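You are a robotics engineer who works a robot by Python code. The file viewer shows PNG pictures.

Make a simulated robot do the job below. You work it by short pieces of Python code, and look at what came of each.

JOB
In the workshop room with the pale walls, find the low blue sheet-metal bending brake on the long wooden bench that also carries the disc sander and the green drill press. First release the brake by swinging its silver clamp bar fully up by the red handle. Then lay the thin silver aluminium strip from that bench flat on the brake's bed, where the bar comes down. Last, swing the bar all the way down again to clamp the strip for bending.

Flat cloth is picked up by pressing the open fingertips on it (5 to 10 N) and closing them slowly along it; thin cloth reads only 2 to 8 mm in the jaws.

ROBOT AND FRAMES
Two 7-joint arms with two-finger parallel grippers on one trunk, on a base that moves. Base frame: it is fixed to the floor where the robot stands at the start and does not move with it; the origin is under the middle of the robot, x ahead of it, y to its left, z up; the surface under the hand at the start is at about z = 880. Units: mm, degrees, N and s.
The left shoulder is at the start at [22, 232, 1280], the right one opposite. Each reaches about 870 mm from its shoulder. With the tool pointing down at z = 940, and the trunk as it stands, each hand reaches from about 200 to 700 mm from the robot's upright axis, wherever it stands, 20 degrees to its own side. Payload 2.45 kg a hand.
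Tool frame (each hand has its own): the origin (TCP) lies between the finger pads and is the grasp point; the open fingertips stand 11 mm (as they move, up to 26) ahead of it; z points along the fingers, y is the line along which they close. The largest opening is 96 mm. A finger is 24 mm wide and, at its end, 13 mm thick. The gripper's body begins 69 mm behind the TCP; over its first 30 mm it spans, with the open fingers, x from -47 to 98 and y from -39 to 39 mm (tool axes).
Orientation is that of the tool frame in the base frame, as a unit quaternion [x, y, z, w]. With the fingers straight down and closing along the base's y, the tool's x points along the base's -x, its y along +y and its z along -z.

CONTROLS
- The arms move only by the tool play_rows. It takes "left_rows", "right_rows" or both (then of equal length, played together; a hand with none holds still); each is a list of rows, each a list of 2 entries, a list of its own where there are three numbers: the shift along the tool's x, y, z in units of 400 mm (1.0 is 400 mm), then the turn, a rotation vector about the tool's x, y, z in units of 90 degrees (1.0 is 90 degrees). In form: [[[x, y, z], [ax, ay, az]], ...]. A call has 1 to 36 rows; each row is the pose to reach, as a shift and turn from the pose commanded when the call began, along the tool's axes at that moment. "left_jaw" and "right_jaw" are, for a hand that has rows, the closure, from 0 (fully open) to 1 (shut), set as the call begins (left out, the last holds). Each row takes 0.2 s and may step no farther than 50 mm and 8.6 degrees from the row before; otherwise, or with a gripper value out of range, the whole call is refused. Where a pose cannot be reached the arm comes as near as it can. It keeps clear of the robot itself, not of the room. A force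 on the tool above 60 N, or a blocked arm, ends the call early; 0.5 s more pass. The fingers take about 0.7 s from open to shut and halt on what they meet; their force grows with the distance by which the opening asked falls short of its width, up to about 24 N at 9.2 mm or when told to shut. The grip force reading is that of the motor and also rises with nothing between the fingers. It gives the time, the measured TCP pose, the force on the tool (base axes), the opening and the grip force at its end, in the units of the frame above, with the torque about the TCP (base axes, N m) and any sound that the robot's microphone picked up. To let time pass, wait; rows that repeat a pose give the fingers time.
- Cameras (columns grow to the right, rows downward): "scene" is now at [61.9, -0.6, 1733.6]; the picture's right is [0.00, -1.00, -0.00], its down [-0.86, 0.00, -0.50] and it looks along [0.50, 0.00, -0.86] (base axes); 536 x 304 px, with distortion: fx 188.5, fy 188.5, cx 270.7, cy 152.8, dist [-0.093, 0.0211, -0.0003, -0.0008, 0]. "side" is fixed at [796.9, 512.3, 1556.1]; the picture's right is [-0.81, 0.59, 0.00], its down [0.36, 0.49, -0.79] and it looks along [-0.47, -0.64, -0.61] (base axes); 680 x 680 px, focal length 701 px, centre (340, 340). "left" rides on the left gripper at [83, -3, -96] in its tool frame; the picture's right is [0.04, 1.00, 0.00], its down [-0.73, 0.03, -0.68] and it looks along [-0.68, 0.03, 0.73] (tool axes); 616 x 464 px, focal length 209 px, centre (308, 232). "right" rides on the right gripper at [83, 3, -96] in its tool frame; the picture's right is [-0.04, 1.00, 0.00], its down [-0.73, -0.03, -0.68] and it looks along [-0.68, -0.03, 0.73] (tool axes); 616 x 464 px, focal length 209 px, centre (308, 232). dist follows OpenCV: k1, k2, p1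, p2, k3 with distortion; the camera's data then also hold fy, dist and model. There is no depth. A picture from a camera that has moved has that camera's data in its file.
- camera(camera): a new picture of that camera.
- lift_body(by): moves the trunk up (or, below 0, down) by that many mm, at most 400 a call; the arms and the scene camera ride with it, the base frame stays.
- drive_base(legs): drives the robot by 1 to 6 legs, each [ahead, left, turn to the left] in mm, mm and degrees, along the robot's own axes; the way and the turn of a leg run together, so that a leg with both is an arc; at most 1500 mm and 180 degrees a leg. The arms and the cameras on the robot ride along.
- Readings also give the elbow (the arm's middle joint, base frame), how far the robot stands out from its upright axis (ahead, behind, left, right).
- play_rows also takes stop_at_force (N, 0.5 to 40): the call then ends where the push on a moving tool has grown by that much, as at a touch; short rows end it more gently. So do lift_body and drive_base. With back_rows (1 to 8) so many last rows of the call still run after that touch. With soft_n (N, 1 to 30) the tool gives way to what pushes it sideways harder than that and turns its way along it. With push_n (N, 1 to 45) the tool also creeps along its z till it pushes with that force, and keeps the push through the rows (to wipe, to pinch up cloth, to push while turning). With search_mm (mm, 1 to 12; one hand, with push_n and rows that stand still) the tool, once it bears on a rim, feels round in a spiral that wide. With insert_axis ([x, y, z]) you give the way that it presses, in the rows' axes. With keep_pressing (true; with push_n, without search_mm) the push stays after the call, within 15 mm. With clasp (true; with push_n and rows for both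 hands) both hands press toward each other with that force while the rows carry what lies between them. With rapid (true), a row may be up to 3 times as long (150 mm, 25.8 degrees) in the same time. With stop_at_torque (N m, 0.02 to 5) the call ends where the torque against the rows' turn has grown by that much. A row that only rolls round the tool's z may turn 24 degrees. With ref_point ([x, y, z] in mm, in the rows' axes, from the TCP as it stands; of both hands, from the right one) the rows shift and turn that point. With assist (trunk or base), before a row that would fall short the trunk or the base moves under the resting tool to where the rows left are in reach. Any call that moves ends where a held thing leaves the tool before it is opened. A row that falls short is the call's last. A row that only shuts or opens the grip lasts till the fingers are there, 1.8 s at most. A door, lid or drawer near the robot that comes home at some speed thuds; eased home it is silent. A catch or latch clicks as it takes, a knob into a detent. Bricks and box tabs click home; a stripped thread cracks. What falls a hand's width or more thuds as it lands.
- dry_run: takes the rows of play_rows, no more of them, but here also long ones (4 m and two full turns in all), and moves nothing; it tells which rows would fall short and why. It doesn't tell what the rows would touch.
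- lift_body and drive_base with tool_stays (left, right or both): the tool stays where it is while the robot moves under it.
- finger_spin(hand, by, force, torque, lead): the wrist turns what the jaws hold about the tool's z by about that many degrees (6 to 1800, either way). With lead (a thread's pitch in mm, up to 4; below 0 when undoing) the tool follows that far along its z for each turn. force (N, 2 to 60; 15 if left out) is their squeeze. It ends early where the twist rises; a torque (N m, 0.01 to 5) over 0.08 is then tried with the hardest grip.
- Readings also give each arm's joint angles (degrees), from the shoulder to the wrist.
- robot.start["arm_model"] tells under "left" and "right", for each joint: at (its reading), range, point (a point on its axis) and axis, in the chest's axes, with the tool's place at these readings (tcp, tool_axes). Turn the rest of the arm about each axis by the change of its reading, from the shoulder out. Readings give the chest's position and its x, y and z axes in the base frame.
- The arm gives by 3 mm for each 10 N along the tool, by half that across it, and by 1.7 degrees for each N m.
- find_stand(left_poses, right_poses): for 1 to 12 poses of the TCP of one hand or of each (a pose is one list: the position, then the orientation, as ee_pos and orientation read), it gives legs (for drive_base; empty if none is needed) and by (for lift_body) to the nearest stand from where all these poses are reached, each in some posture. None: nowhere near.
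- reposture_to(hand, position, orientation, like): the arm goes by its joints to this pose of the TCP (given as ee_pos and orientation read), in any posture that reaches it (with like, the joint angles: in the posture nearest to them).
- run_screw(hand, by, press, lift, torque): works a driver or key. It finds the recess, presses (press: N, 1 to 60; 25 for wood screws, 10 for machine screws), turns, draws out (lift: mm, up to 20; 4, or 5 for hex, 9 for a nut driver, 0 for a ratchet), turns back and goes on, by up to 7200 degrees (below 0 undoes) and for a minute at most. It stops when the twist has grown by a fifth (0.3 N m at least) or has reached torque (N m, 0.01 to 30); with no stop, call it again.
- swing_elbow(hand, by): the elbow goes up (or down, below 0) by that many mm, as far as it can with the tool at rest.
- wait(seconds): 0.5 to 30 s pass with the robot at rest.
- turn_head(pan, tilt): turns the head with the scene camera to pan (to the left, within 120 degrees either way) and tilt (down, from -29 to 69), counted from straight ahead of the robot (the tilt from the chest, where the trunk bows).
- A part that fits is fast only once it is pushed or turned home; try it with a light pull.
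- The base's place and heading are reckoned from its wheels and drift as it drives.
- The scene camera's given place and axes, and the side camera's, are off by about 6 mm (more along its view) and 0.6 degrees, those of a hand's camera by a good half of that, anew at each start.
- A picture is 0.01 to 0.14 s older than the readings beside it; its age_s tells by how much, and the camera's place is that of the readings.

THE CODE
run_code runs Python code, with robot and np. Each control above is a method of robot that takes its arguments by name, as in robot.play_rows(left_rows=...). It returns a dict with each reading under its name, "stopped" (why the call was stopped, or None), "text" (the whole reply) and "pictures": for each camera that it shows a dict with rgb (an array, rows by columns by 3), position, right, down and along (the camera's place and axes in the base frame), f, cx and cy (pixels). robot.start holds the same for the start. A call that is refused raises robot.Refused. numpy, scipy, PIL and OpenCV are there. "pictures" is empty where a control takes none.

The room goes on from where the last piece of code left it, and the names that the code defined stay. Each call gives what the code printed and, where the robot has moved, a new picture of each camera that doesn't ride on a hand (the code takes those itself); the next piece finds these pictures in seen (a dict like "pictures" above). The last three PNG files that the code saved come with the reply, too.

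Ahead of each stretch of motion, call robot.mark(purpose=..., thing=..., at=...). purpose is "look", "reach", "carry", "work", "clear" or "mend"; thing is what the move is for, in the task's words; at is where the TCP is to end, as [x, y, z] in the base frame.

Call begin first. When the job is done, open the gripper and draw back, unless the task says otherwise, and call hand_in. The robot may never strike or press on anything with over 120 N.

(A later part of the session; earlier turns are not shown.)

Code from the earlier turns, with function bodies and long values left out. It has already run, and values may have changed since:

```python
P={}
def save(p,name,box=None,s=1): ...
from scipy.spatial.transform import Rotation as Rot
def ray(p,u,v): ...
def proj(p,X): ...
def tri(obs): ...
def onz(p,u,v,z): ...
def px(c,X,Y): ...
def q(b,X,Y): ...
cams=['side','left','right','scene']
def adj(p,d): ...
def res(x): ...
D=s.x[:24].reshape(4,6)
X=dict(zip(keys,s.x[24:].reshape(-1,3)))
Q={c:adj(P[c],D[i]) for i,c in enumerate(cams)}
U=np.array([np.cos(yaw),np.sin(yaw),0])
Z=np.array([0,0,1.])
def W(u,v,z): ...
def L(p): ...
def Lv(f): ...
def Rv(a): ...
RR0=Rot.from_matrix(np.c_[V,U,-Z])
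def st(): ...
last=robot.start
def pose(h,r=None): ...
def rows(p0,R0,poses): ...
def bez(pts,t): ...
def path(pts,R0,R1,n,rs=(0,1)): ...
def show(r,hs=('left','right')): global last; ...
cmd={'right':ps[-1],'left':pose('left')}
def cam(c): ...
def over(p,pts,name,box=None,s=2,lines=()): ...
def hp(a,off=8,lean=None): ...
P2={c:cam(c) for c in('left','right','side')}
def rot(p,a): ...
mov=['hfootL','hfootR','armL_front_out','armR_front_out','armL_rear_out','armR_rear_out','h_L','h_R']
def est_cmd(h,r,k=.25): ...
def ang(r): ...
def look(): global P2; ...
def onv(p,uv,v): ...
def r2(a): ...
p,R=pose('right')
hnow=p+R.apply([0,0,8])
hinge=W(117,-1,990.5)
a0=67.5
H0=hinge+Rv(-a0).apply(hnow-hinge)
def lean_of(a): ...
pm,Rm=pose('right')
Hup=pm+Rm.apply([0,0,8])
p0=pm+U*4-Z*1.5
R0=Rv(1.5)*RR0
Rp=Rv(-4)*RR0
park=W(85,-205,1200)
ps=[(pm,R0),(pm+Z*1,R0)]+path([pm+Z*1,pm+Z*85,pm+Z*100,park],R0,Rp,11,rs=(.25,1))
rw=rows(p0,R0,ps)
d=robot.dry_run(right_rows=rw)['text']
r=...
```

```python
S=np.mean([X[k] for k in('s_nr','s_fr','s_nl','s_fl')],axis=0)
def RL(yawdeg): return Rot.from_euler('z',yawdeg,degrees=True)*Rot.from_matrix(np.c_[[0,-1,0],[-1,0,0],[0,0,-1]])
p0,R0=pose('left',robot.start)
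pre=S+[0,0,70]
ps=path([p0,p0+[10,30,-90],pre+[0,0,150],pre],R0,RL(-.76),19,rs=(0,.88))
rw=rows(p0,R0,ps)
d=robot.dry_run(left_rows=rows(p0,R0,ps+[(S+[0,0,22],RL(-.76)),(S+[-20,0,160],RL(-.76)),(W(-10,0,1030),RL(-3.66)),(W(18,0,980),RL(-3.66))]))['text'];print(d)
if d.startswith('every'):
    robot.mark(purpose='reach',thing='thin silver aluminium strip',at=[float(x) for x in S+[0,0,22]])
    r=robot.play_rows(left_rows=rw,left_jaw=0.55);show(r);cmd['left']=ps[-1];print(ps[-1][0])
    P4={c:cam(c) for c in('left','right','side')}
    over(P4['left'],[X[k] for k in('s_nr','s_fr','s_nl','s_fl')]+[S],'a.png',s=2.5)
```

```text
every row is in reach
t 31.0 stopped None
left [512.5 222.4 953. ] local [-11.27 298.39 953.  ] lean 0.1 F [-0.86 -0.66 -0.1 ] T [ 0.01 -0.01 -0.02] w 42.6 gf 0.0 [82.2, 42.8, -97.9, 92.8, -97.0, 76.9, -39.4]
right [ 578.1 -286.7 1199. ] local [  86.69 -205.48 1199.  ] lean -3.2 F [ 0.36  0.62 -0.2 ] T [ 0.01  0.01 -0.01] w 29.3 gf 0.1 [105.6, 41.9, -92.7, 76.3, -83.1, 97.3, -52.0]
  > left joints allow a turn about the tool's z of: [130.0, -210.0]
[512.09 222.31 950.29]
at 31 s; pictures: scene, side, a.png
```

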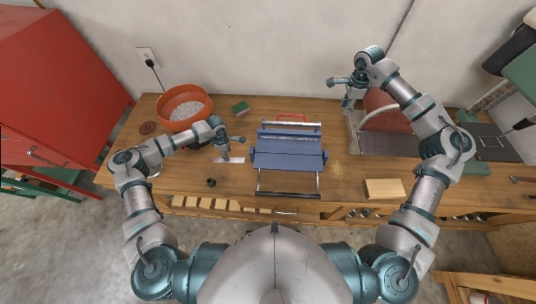

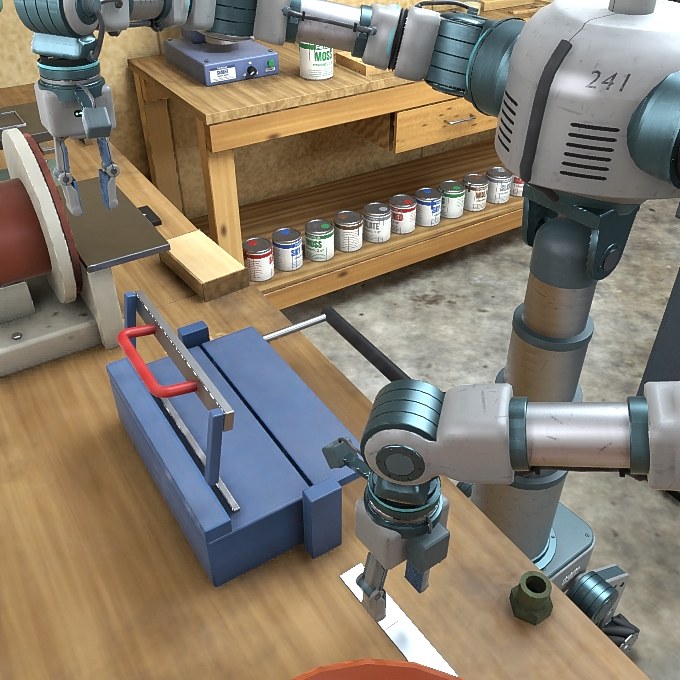

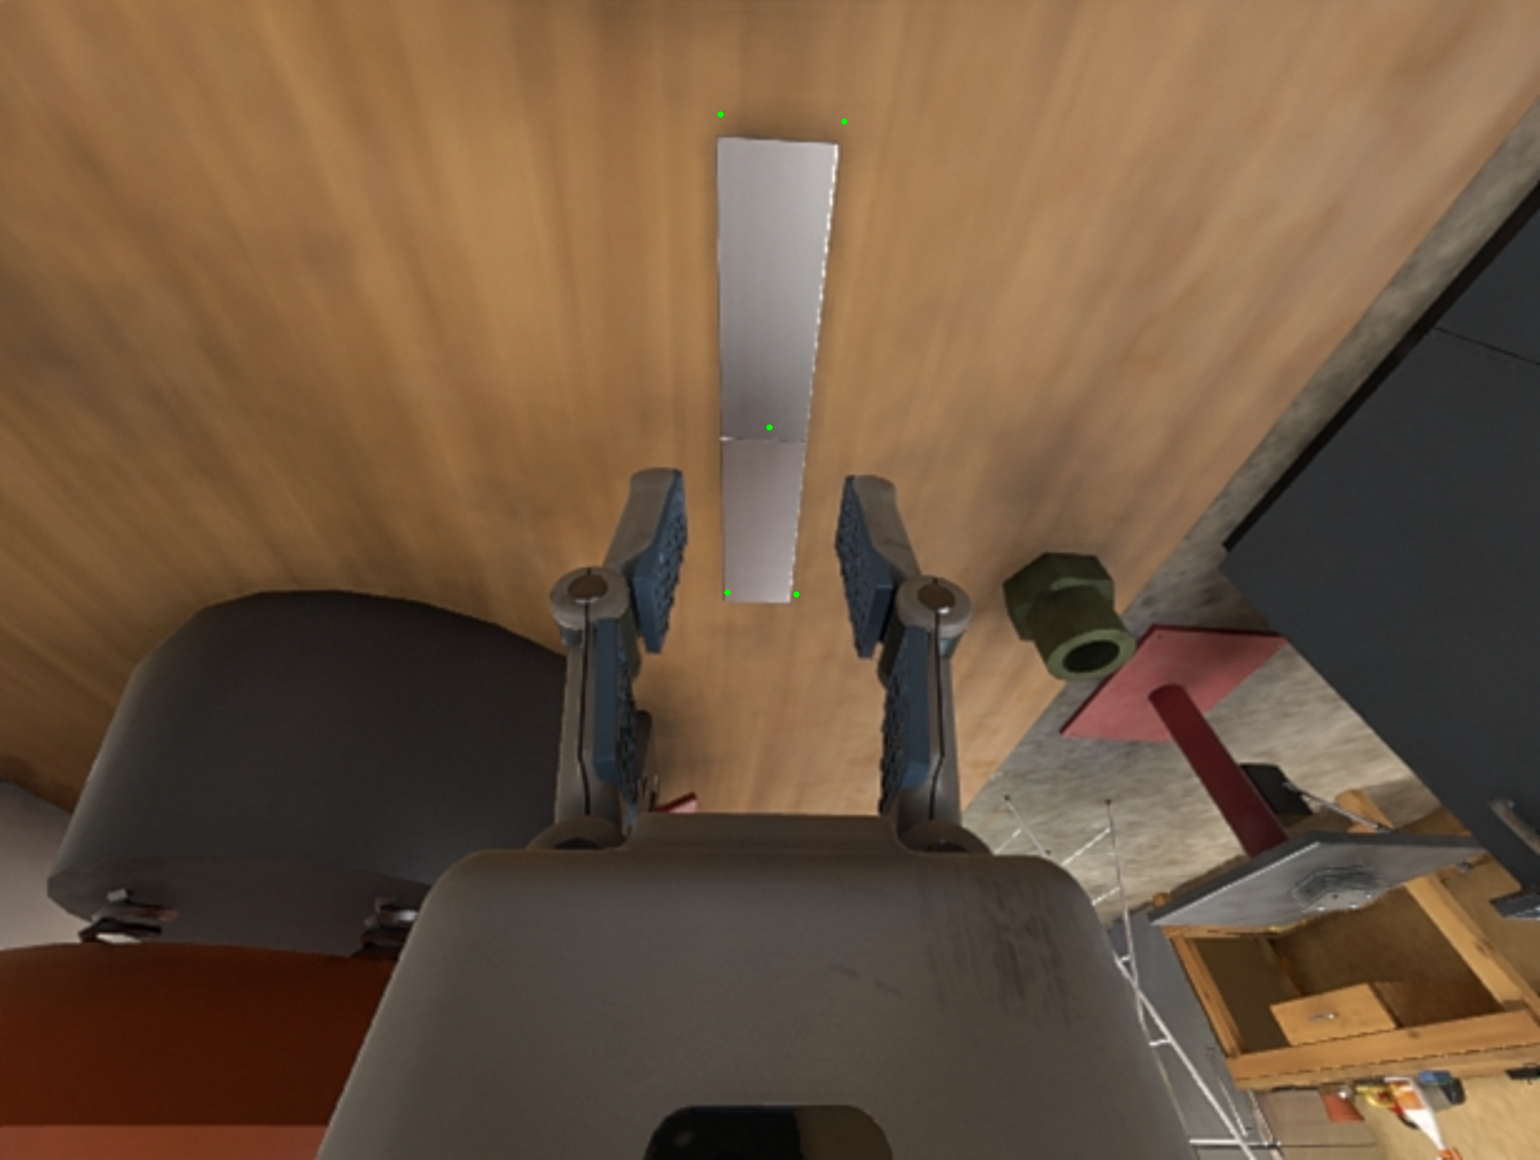

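```python
def adjh(p,h,r):
    i=cams.index(h);Rs=pose(h,robot.start)[1];Rn=pose(h,r)[1];T=Rn*Rs.inv()
    return adj(p,np.r_[T.apply(D[i,:3]),T.apply(D[i,3:])])
for nm,p in(('raw',P4['left']),('adj',adjh(P4['left'],'left',last))):
    c=[onz(p,u/2.5,v/2.5,881) for u,v in[(838,144),(718,138),(791,602),(724,601),(763,440)]]
    print(nm,np.array(c),np.mean(c[:4],axis=0))
    d=(c[2]+c[3]-c[0]-c[1])/2;print(np.linalg.norm(d),np.degrees(np.arctan2(-d[0],d[1])))
    pm,Rm=pose('left')
    for sy in(-1,1): print('tip',proj(p,pm+Rm.apply([11,sy*21.3,23]))*2.5)
print(Rm.as_matrix().round(4).tolist())
```

```text
raw [[497.19 146.9  881.  ]
 [526.65 146.62 881.  ]
 [499.82 306.77 881.  ]
 [530.15 306.92 881.  ]
 [514.08 226.93 881.  ]] [513.45 226.8  881.  ]
160.11756481504614 -1.0945830625982145
tip [687.38 473.74]
tip [850.83 479.32]
adj [[498.41 147.01 881.  ]
 [527.66 146.82 881.  ]
 [500.46 305.67 881.  ]
 [530.54 305.62 881.  ]
 [514.9  226.45 881.  ]] [514.27 226.28 881.  ]
158.7477310268838 -0.8899875586475536
tip [692.01 475.83]
tip [856.69 481.04]
[[-0.0113, -0.9999, -0.0014], [-0.9999, 0.0113, 0.0014], [-0.0014, 0.0014, -1.0]]
at 31 s; pictures: none, as the robot has not moved
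```

```python
p0,R0=cmd['left'];Rs=RL(-1.0)
G=np.array([512.6,227.,0])
zs=[946,941,936,931,926,921,916,912]+list(np.arange(909,894,-1.2))
ps=[(np.r_[p0[:2]+(G-p0)[:2]*min(1,(i+1)/4),z],Rs) for i,z in enumerate(zs)]
r=robot.play_rows(left_rows=rows(p0,R0,ps),stop_at_force=3);show(r,['left'])
P5={c:cam(c) for c in('left','side')}
save(P5['left'],'a.png',(208,80,408,300),5)
save(P5['side'],'b.png',(280,440,500,680),4)
```

```text
t 34.9 stopped stopped in row 17 (left hand): the force on the tool changed by as much as was asked; the commanded pose now lies on the row's line, as far along as the tool got
left [512.6 226.  906.1] local [-11.4  301.99 906.1 ] lean 0.1 F [0.17 0.51 1.6 ] T [-0.04 -0.03  0.  ] w 42.1 gf 0.0 [77.7, 41.5, -99.1, 89.0, -99.8, 72.5, -40.9]
  > left joints allow a turn about the tool's z of: [130.0, -210.0]
  > stopped in row 17 (left hand): the force on the tool changed by as much as was asked; the commanded pose now lies on the row's line, as far along as the tool got
at 35 s; pictures: scene, side, a.png, b.png
```

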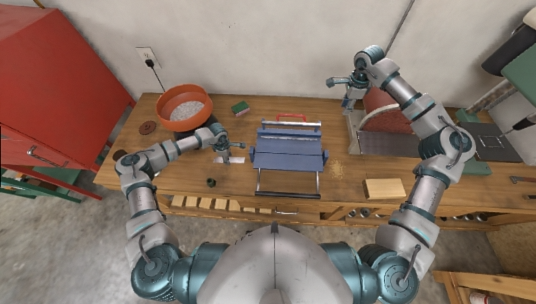

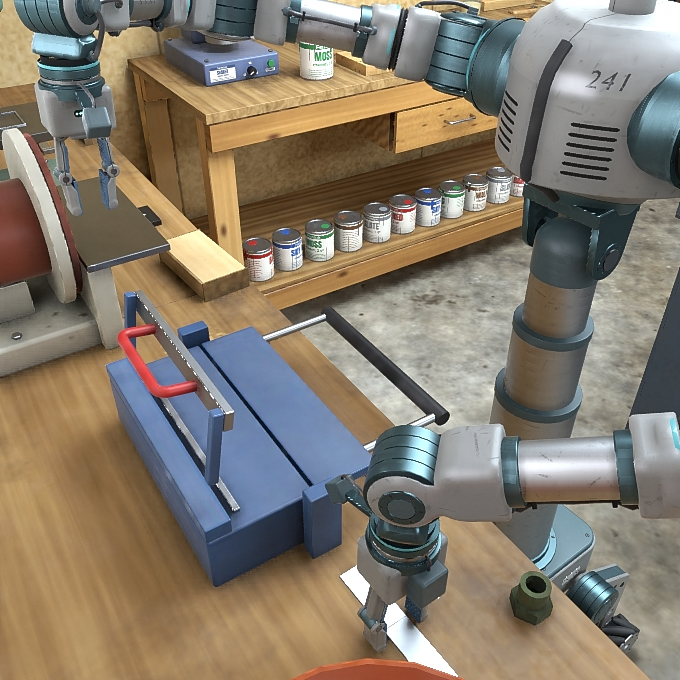

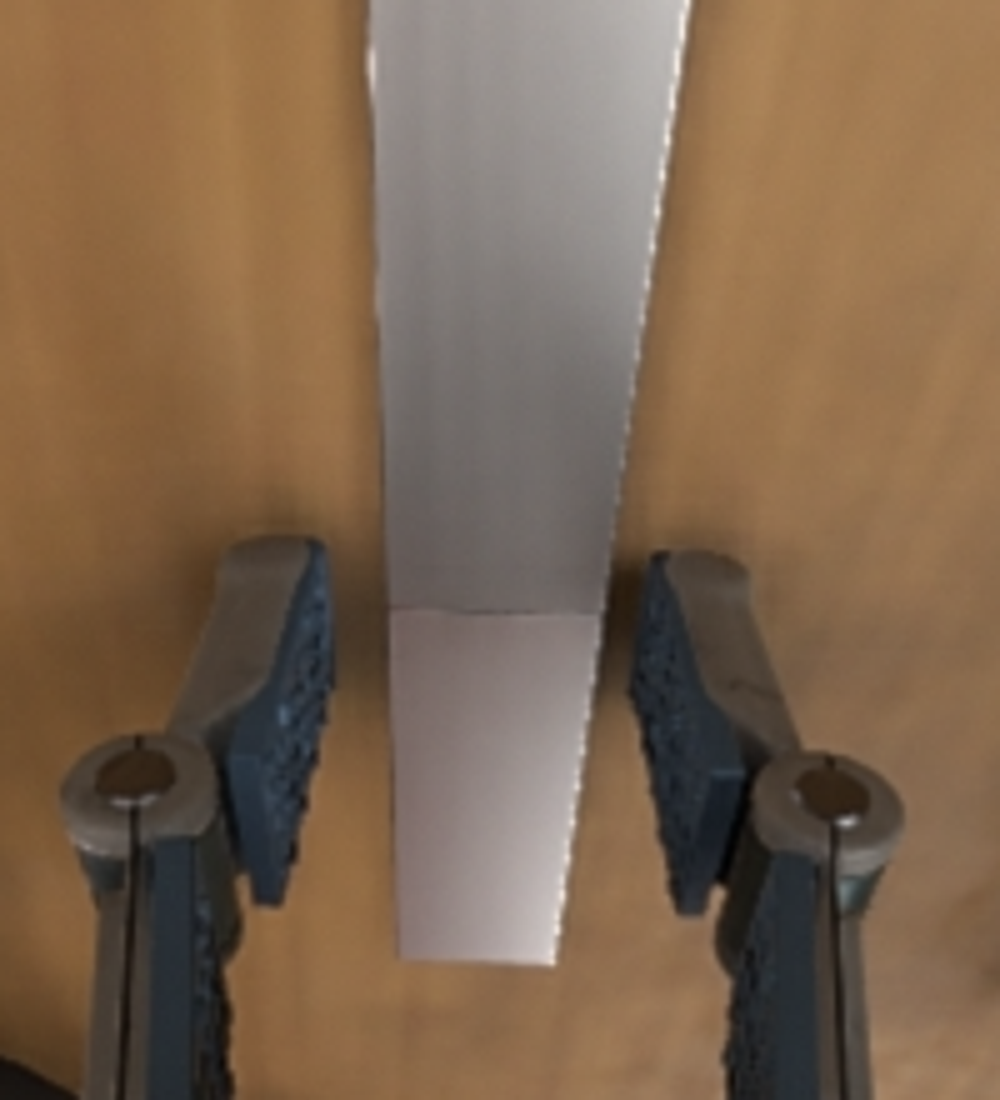

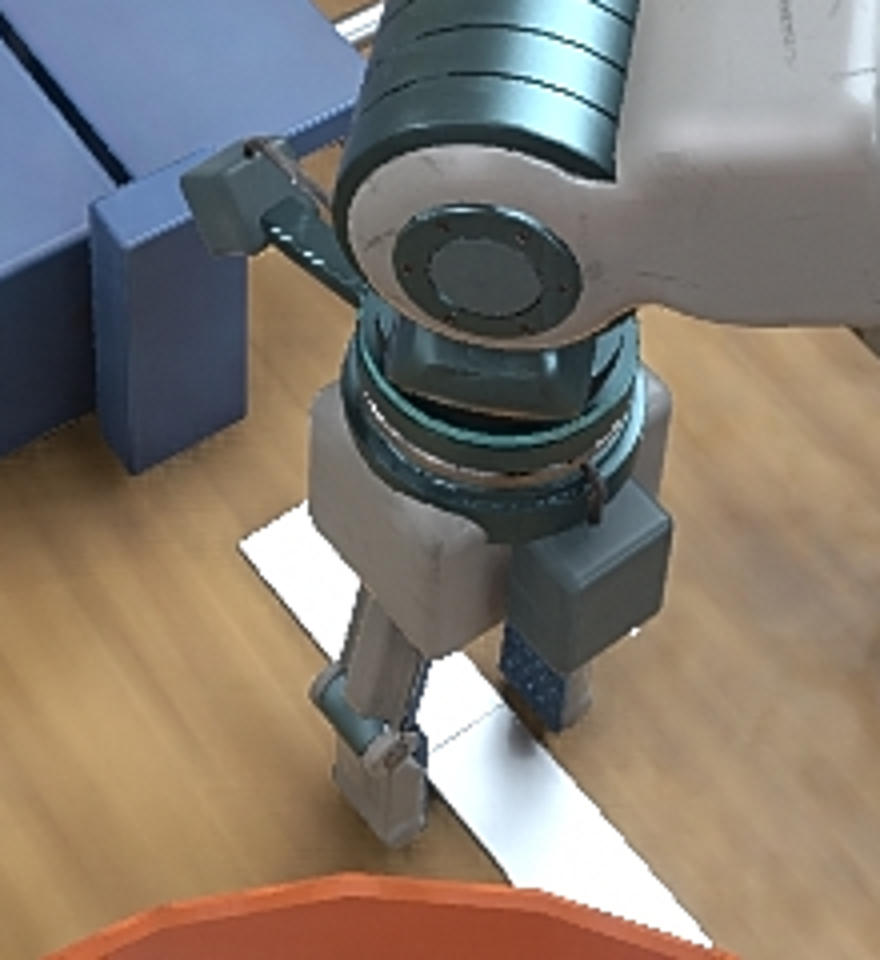

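```python
pG,RG=pose('left')
r=robot.play_rows(left_rows=[[[0,1.3/400,0],[0,0,0]]]*3,left_jaw=0.79);show(r,['left'])
P5={c:cam(c) for c in('left','side')}
save(P5['left'],'a.png',(208,80,408,300),5)
save(P5['side'],'b.png',(280,440,500,680),4)
```

```text
t 35.6 stopped None
left [509.6 226.  905.5] local [-14.39 301.8  905.5 ] lean 0.0 F [0.5  0.03 3.2 ] T [-0.01  0.01 -0.02] w 29.8 gf 20.9 [77.8, 41.8, -99.1, 89.6, -100.0, 72.4, -40.8]
  > left joints allow a turn about the tool's z of: [130.0, -210.0]
at 36 s; pictures: scene, side, a.png, b.png
```

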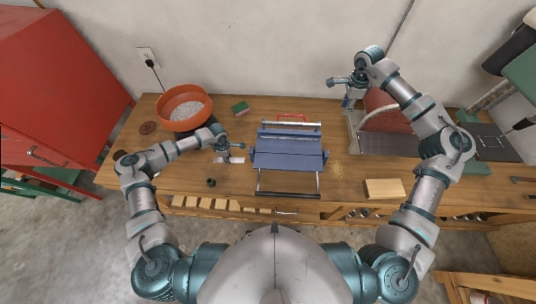

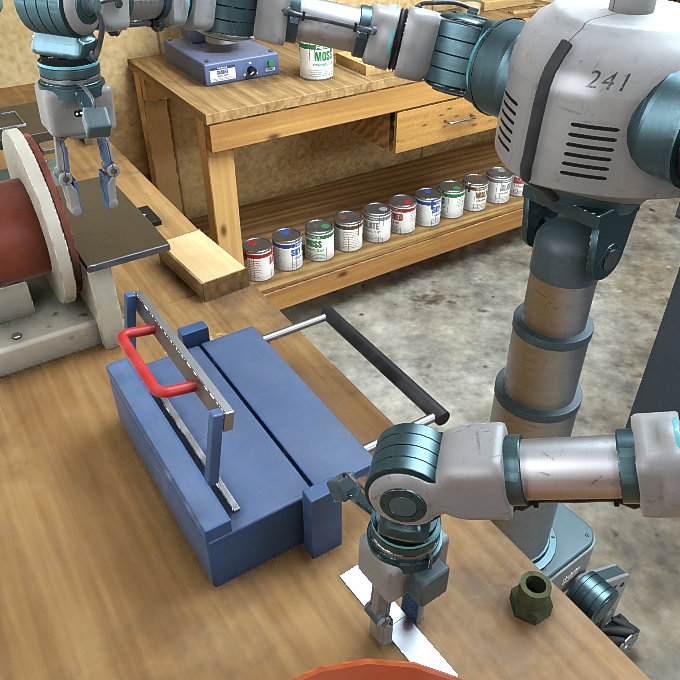

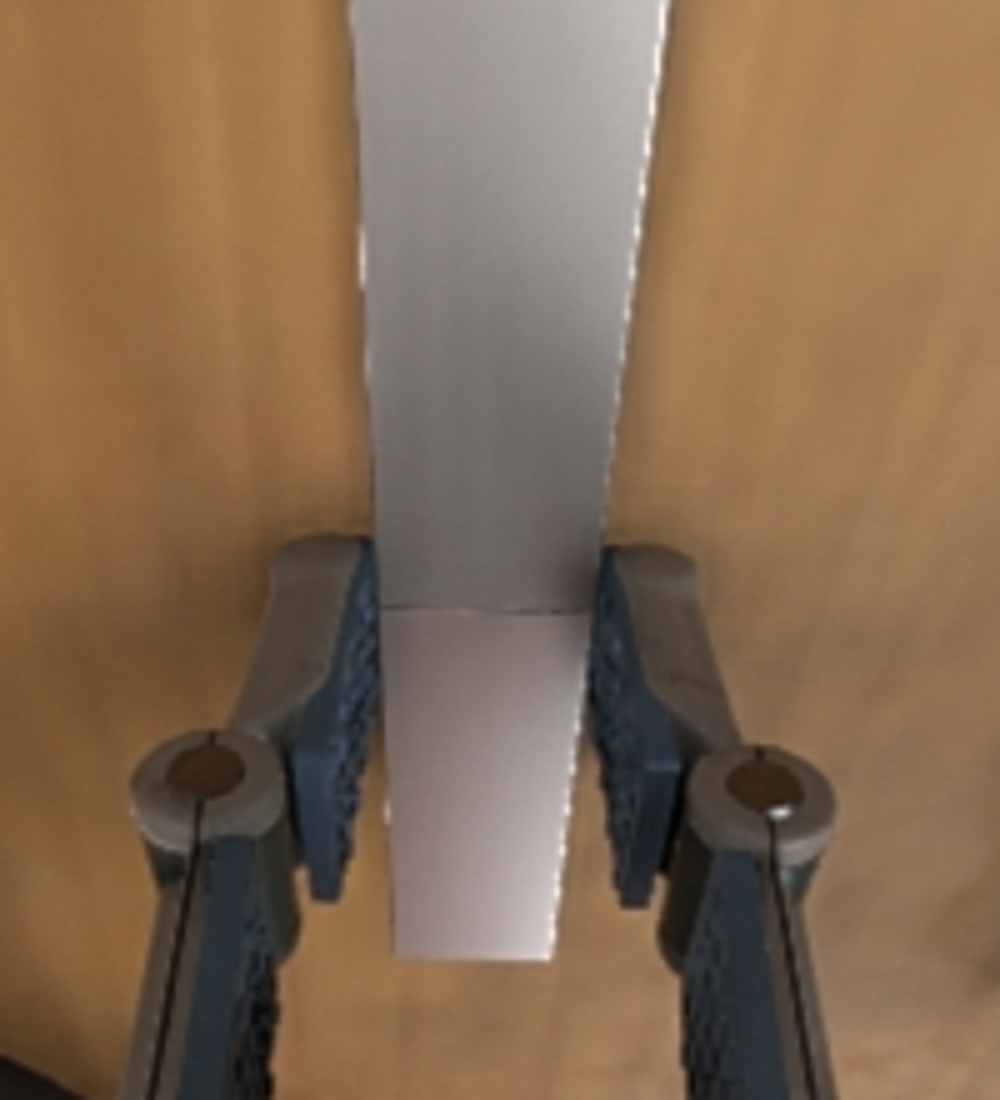

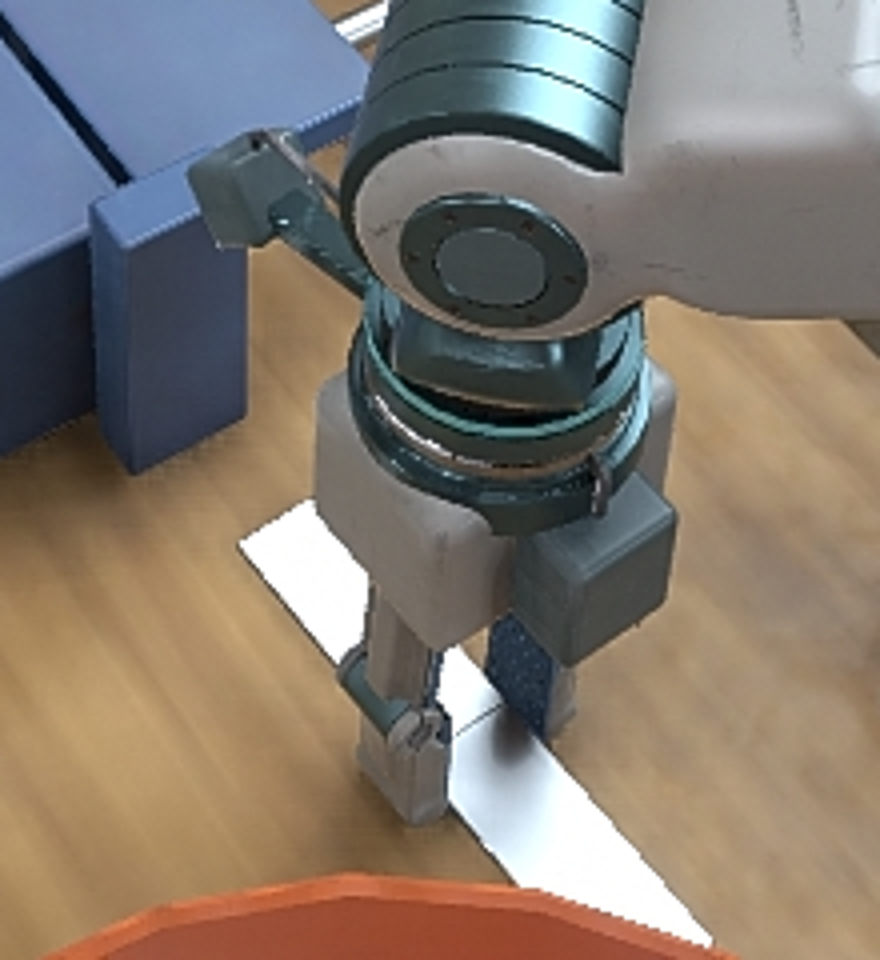

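```python
p0,R0=pose('left');p0=p0-Z*1
Rb=RL(-3.66)
pre=W(8,0,1006)
pts=[p0,p0+Z*110,W(-30,300,1110),W(-25,130,1060),W(-10,0,1070),pre]
ps=path(pts,R0,Rb,24)
for p,_ in ps: print(L(p).round(0),end=' ')
rw=rows(p0,R0,ps)
d=robot.dry_run(left_rows=rw)['text'];print(d)
ok=all(L(p)[2]-25>977+20 for p,_ in ps if 70<L(p)[1]<278)
print(ok)
if ok and d.startswith('every'):
    robot.mark(purpose='carry',thing='thin silver aluminium strip',at=[float(x) for x in W(18,0,983)])
    r=robot.play_rows(left_rows=rw);show(r);cmd['left']=ps[-1];print(ps[-1][0])
    P6={c:cam(c) for c in('left','right','side')}
    ln=[(W(u,-60,957),W(u,130,957)) for u in(0,5,35)]
    over(P6['left'],[],'a.png',s=2.5,lines=ln)
    save(P6['side'],'b.png',(90,280,390,580),4)
    save(P6['right'],'c.png',None,2)
```

```text
[-14. 302. 907.] [-14. 302. 913.] [-15. 302. 923.] [-15. 301. 937.] [-15. 300. 954.] [-16. 298. 973.] [-18. 293. 994.] [ -19.  283. 1015.] [ -21.  268. 1035.] [ -21.  246. 1049.] [ -22.  220. 1058.] [ -21.  193. 1063.] [ -20.  166. 1065.] [ -19.  139. 1065.] [ -17.  113. 1063.] [ -14.   88. 1059.] [ -12.   65. 1055.] [  -8.   45. 1049.] [  -5.   27. 1042.] [  -1.   13. 1033.] [   3.    5. 1023.] [   6.    1. 1014.] [   7.    0. 1008.] [   8.    0. 1006.] every row is in reach
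True
t 41.6 stopped None
left [ 512.8  -74.7 1006.1] local [   7.99    1.91 1006.1 ] lean -0.1 F [ 0.54 -0.67 -0.5 ] T [ 0.   -0.01  0.01] w 29.8 gf 21.2 [86.4, 1.2, -94.7, 69.6, -92.4, 84.0, -24.8]
right [ 578.3 -287.1 1199.1] local [  86.92 -205.87 1199.1 ] lean -3.2 F [ 0.   0.  -0.3] T [-0.01  0.03  0.02] w 29.3 gf 0.0 [105.9, 41.7, -92.6, 76.2, -82.9, 97.7, -51.8]
  > left joints allow a turn about the tool's z of: [140.0, -200.0]
[ 512.68  -76.61 1006.  ]
at 42 s; pictures: scene, side, a.png, b.png, c.png
```

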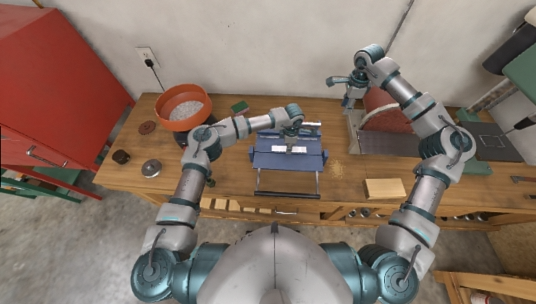

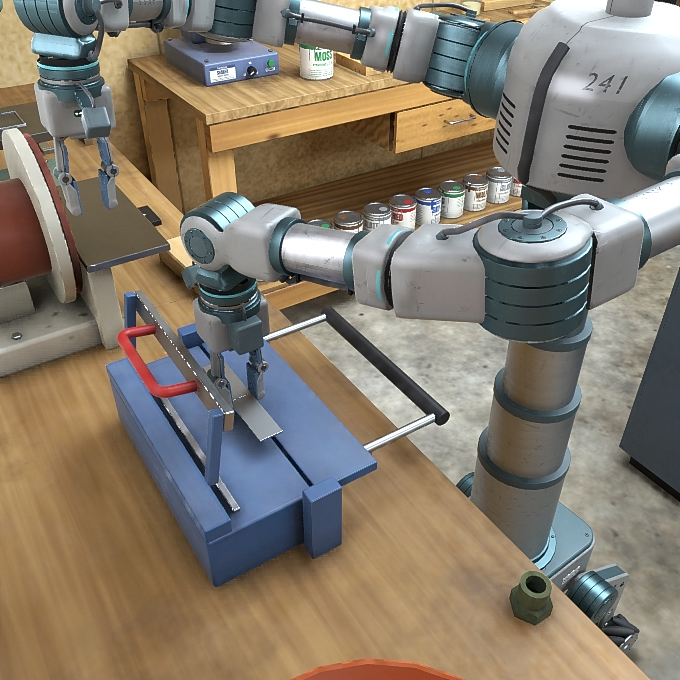

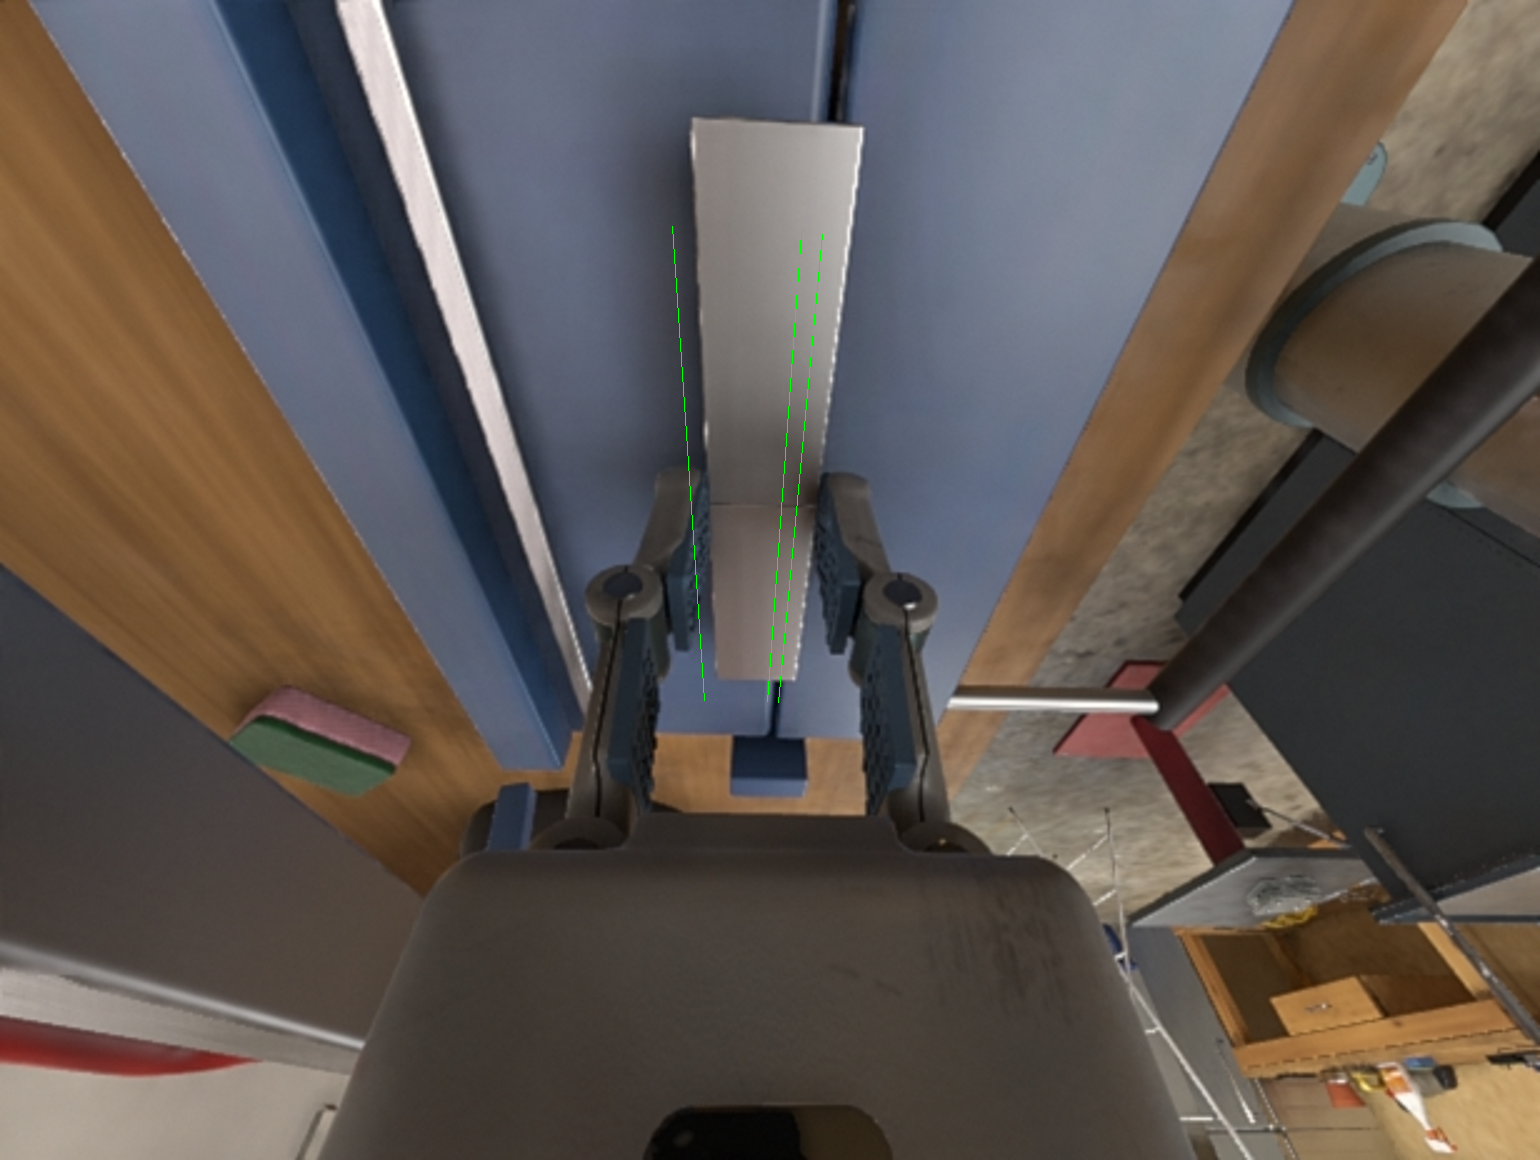

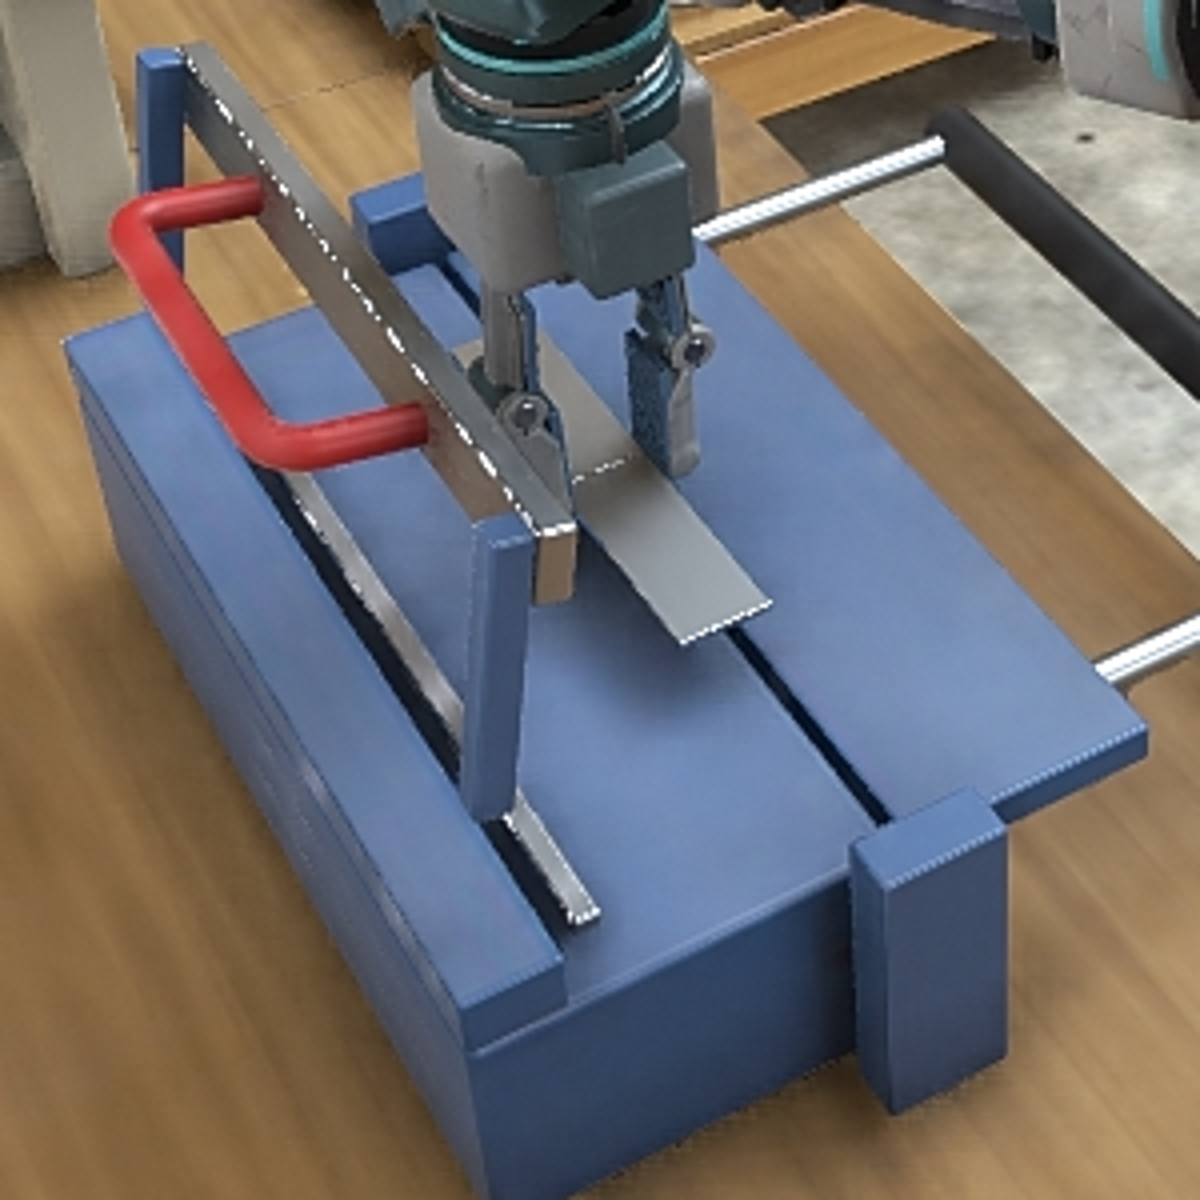

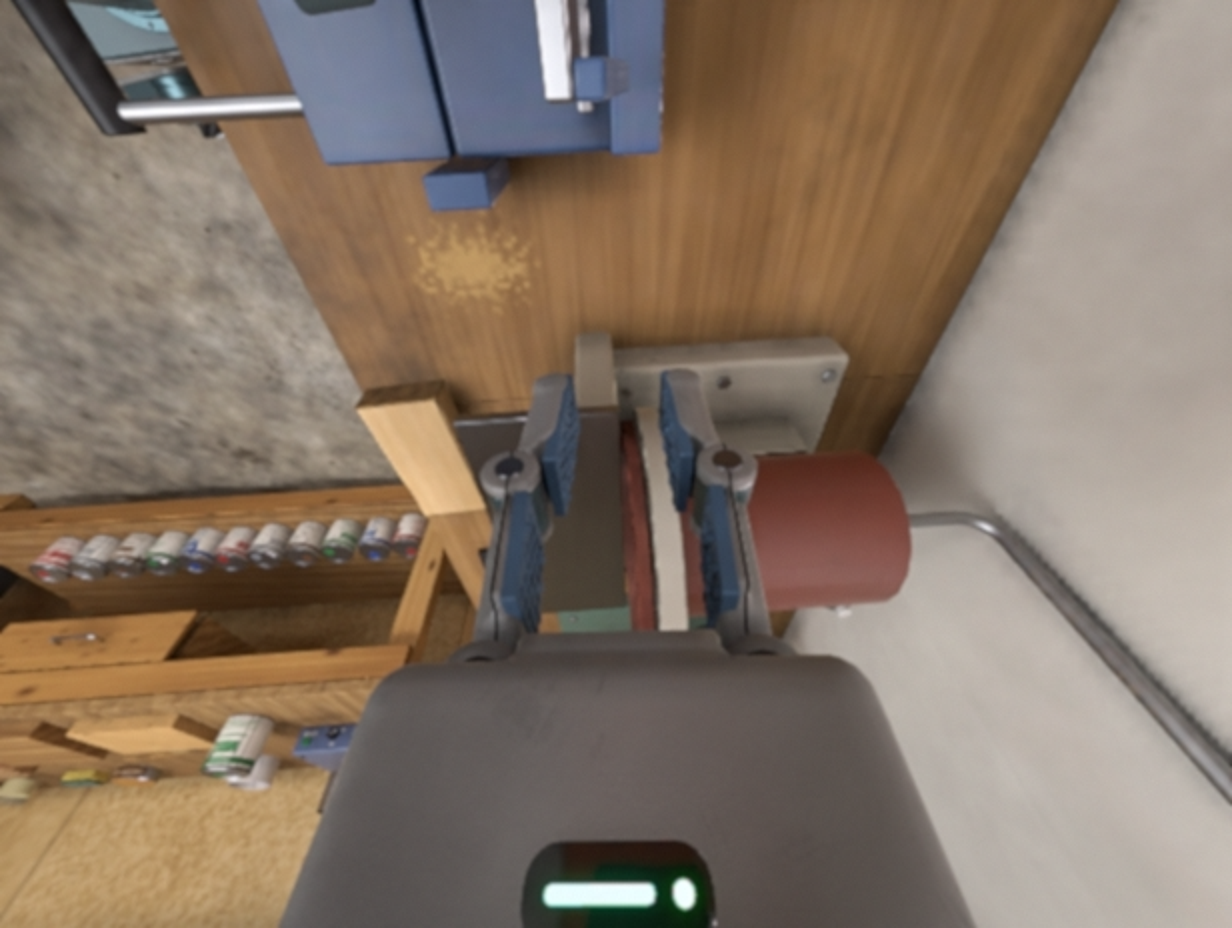

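```python
p0,R0=cmd['left']
T=W(17,0,0)
zs=[1003,999.5,996,992.5,989.5,987]+list(np.arange(985.5,972,-1.2))
ps=[(np.r_[p0[:2]+(T-p0)[:2]*min(1,(i+1)/4),z],Rb) for i,z in enumerate(zs)]
r=robot.play_rows(left_rows=rows(p0,R0,ps),stop_at_force=3);show(r,['left'])
P6={c:cam(c) for c in('left','side')}
over(P6['left'],[],'a.png',s=2.5,lines=ln)
save(P6['side'],'b.png',(90,280,390,580),4)
```

```text
t 44.0 stopped stopped in row 10 (left hand): the force on the tool changed by as much as was asked; the commanded pose now lies on the row's line, as far along as the tool got
left [523.1 -75.7 986.4] local [ 18.34   1.57 986.4 ] lean -0.1 F [-0.24  0.69 -1.  ] T [ 0.   -0.03  0.  ] w 29.8 gf 21.4 [84.6, -0.1, -95.6, 65.5, -93.3, 82.4, -27.2]
  > left joints allow a turn about the tool's z of: [140.0, -200.0]
  > stopped in row 10 (left hand): the force on the tool changed by as much as was asked; the commanded pose now lies on the row's line, as far along as the tool got
at 44 s; pictures: scene, side, a.png, b.png
```

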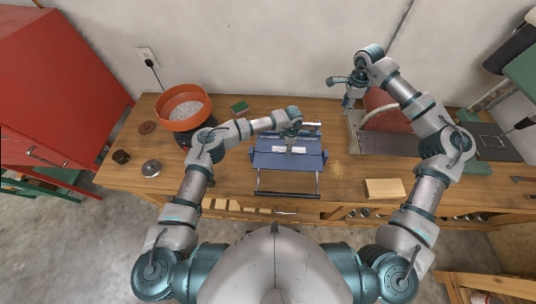

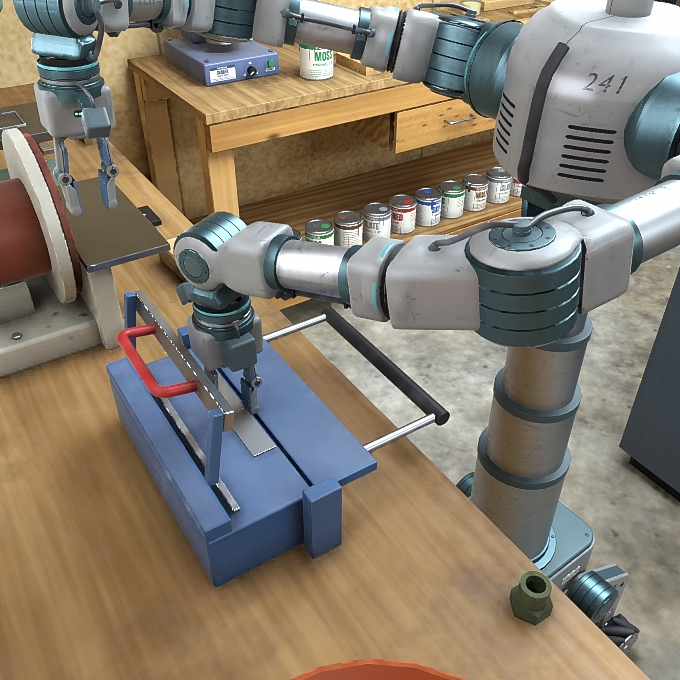

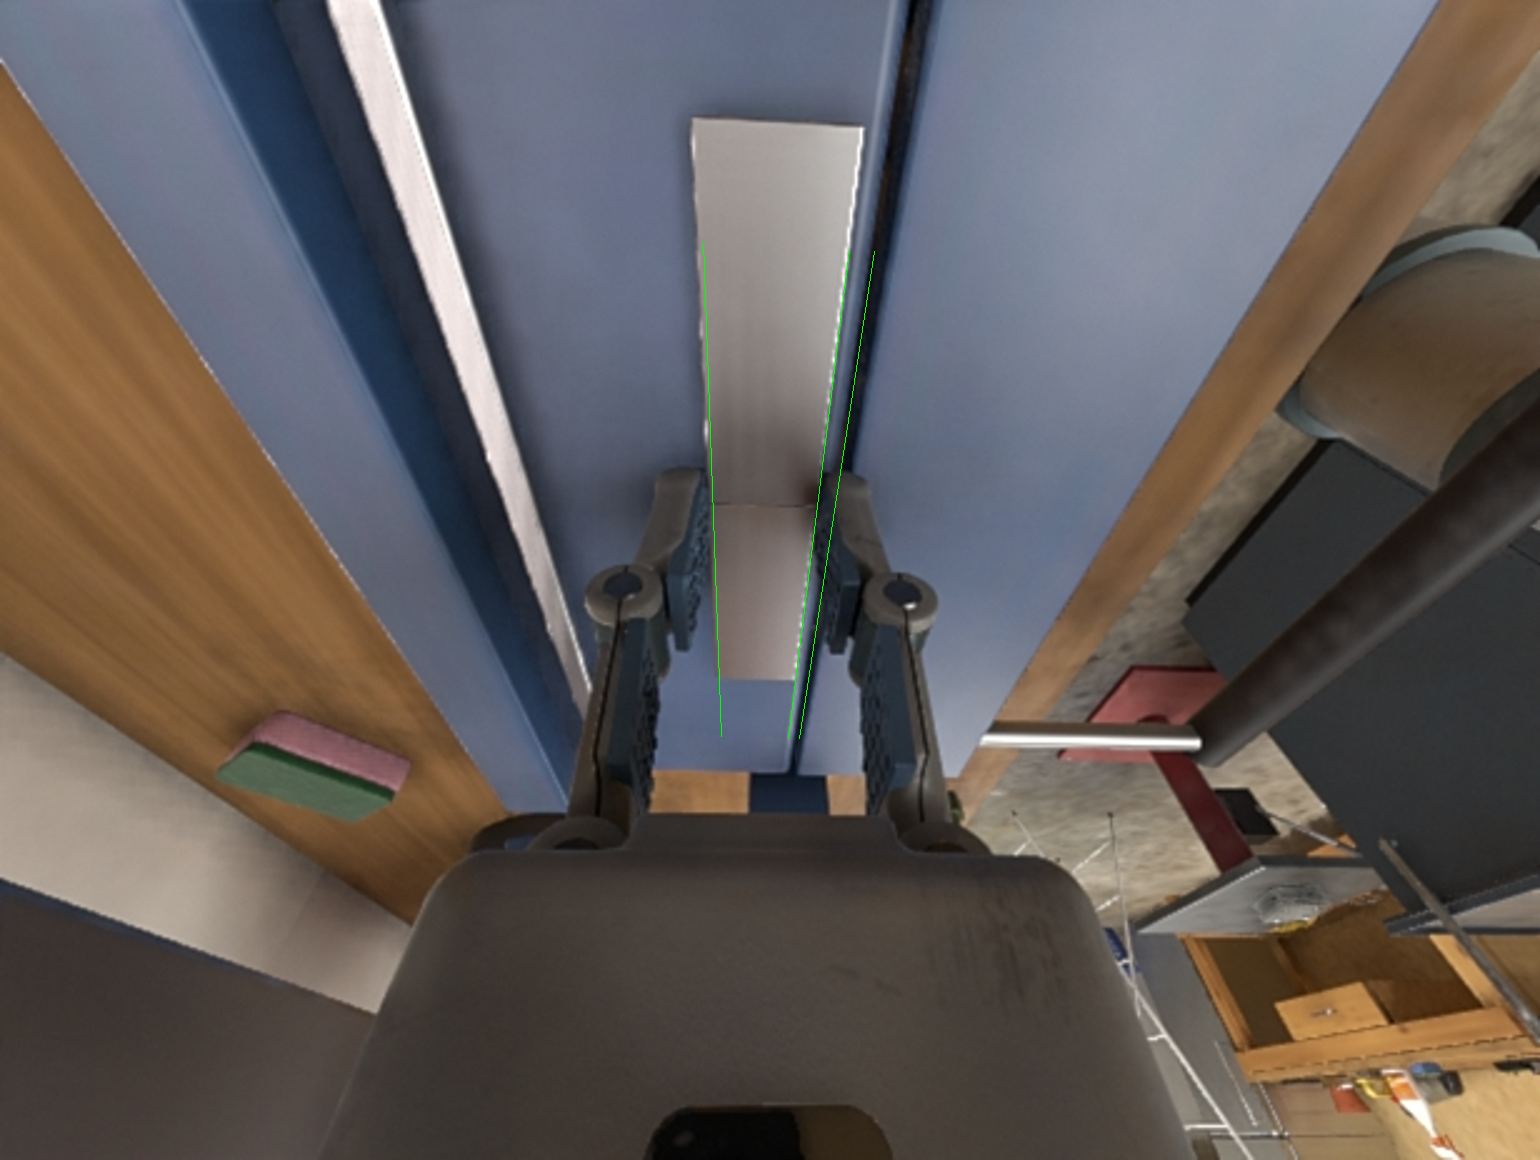

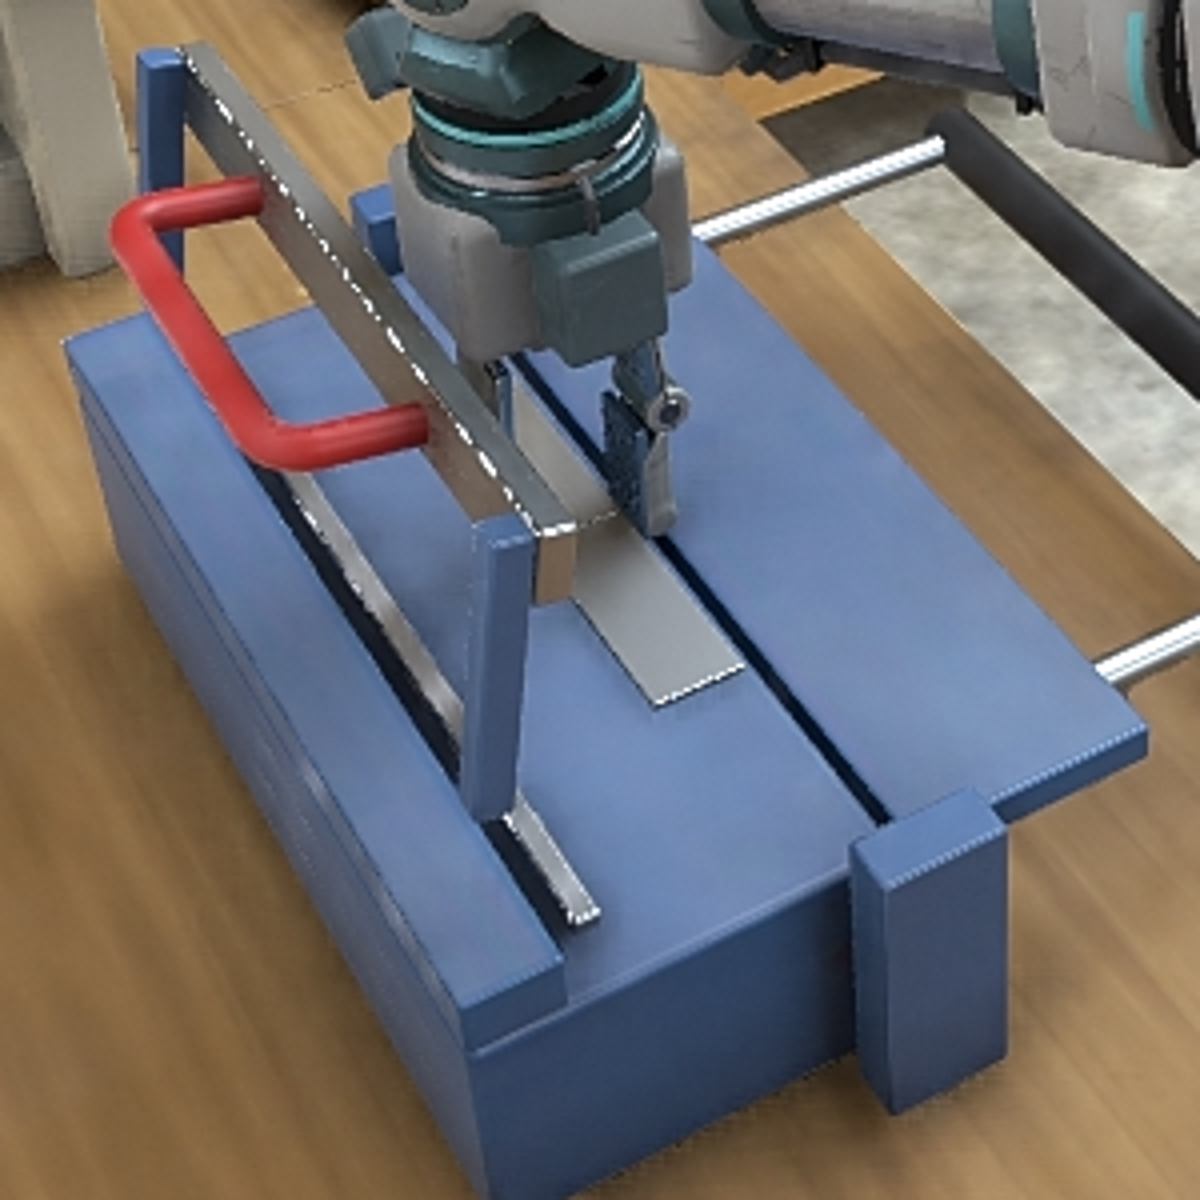

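```python
p0,R0=pose('left')
parkL=np.array([470,215,1130.])
p1=p0+Z*7
ps=[(p0,R0),(p0,R0),(p0+Z*2.5,R0),(p1,R0)]+path([p1,p1+Z*45,W(-35,10,1115),parkL],R0,R0,12)
rw=rows(p0,R0,ps)
for p,_ in ps: print(L(p).round(0),end=' ')
d=robot.dry_run(left_rows=rw)['text'];print(d)
if d.startswith('every'):
    robot.mark(purpose='clear',thing='thin silver aluminium strip',at=[float(x) for x in parkL])
    r=robot.play_rows(left_rows=rw,left_jaw=0.58);show(r);cmd['left']=ps[-1]
    P7={c:cam(c) for c in('scene','side')}
    save(P7['scene'],'a.png',(190,100,350,220),7)
    save(P7['side'],'b.png',(90,280,390,580),4)
```

```text
[ 18.   2. 986.] [ 18.   2. 986.] [ 18.   2. 989.] [ 18.   2. 993.] [  18.    2. 1000.] [  14.    4. 1019.] [   4.   14. 1045.] [  -9.   37. 1070.] [ -22.   72. 1090.] [ -32.  112. 1105.] [ -39.  155. 1115.] [ -45.  196. 1122.] [ -49.  233. 1126.] [ -51.  262. 1128.] [ -53.  281. 1130.] [ -53.  288. 1130.] every row is in reach
t 48.5 stopped None
left [ 470.8  216.4 1129.4] local [ -52.5   289.74 1129.4 ] lean 0.0 F [ 0.03 -0.4   0.6 ] T [ 0.   -0.02 -0.01] w 40.2 gf 0.1 [96.9, 48.0, -88.1, 105.6, -84.3, 95.3, -35.5]
right [ 577.7 -286.6 1200.5] local [  86.29 -205.41 1200.5 ] lean -3.2 F [ 0.79 -1.35  0.4 ] T [ 0.01  0.04 -0.01] w 29.3 gf 0.0 [105.9, 41.7, -92.6, 76.0, -82.9, 97.7, -52.1]
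  > left joints allow a turn about the tool's z of: [130.0, -210.0]
at 48 s; pictures: scene, side, a.png, b.png
```

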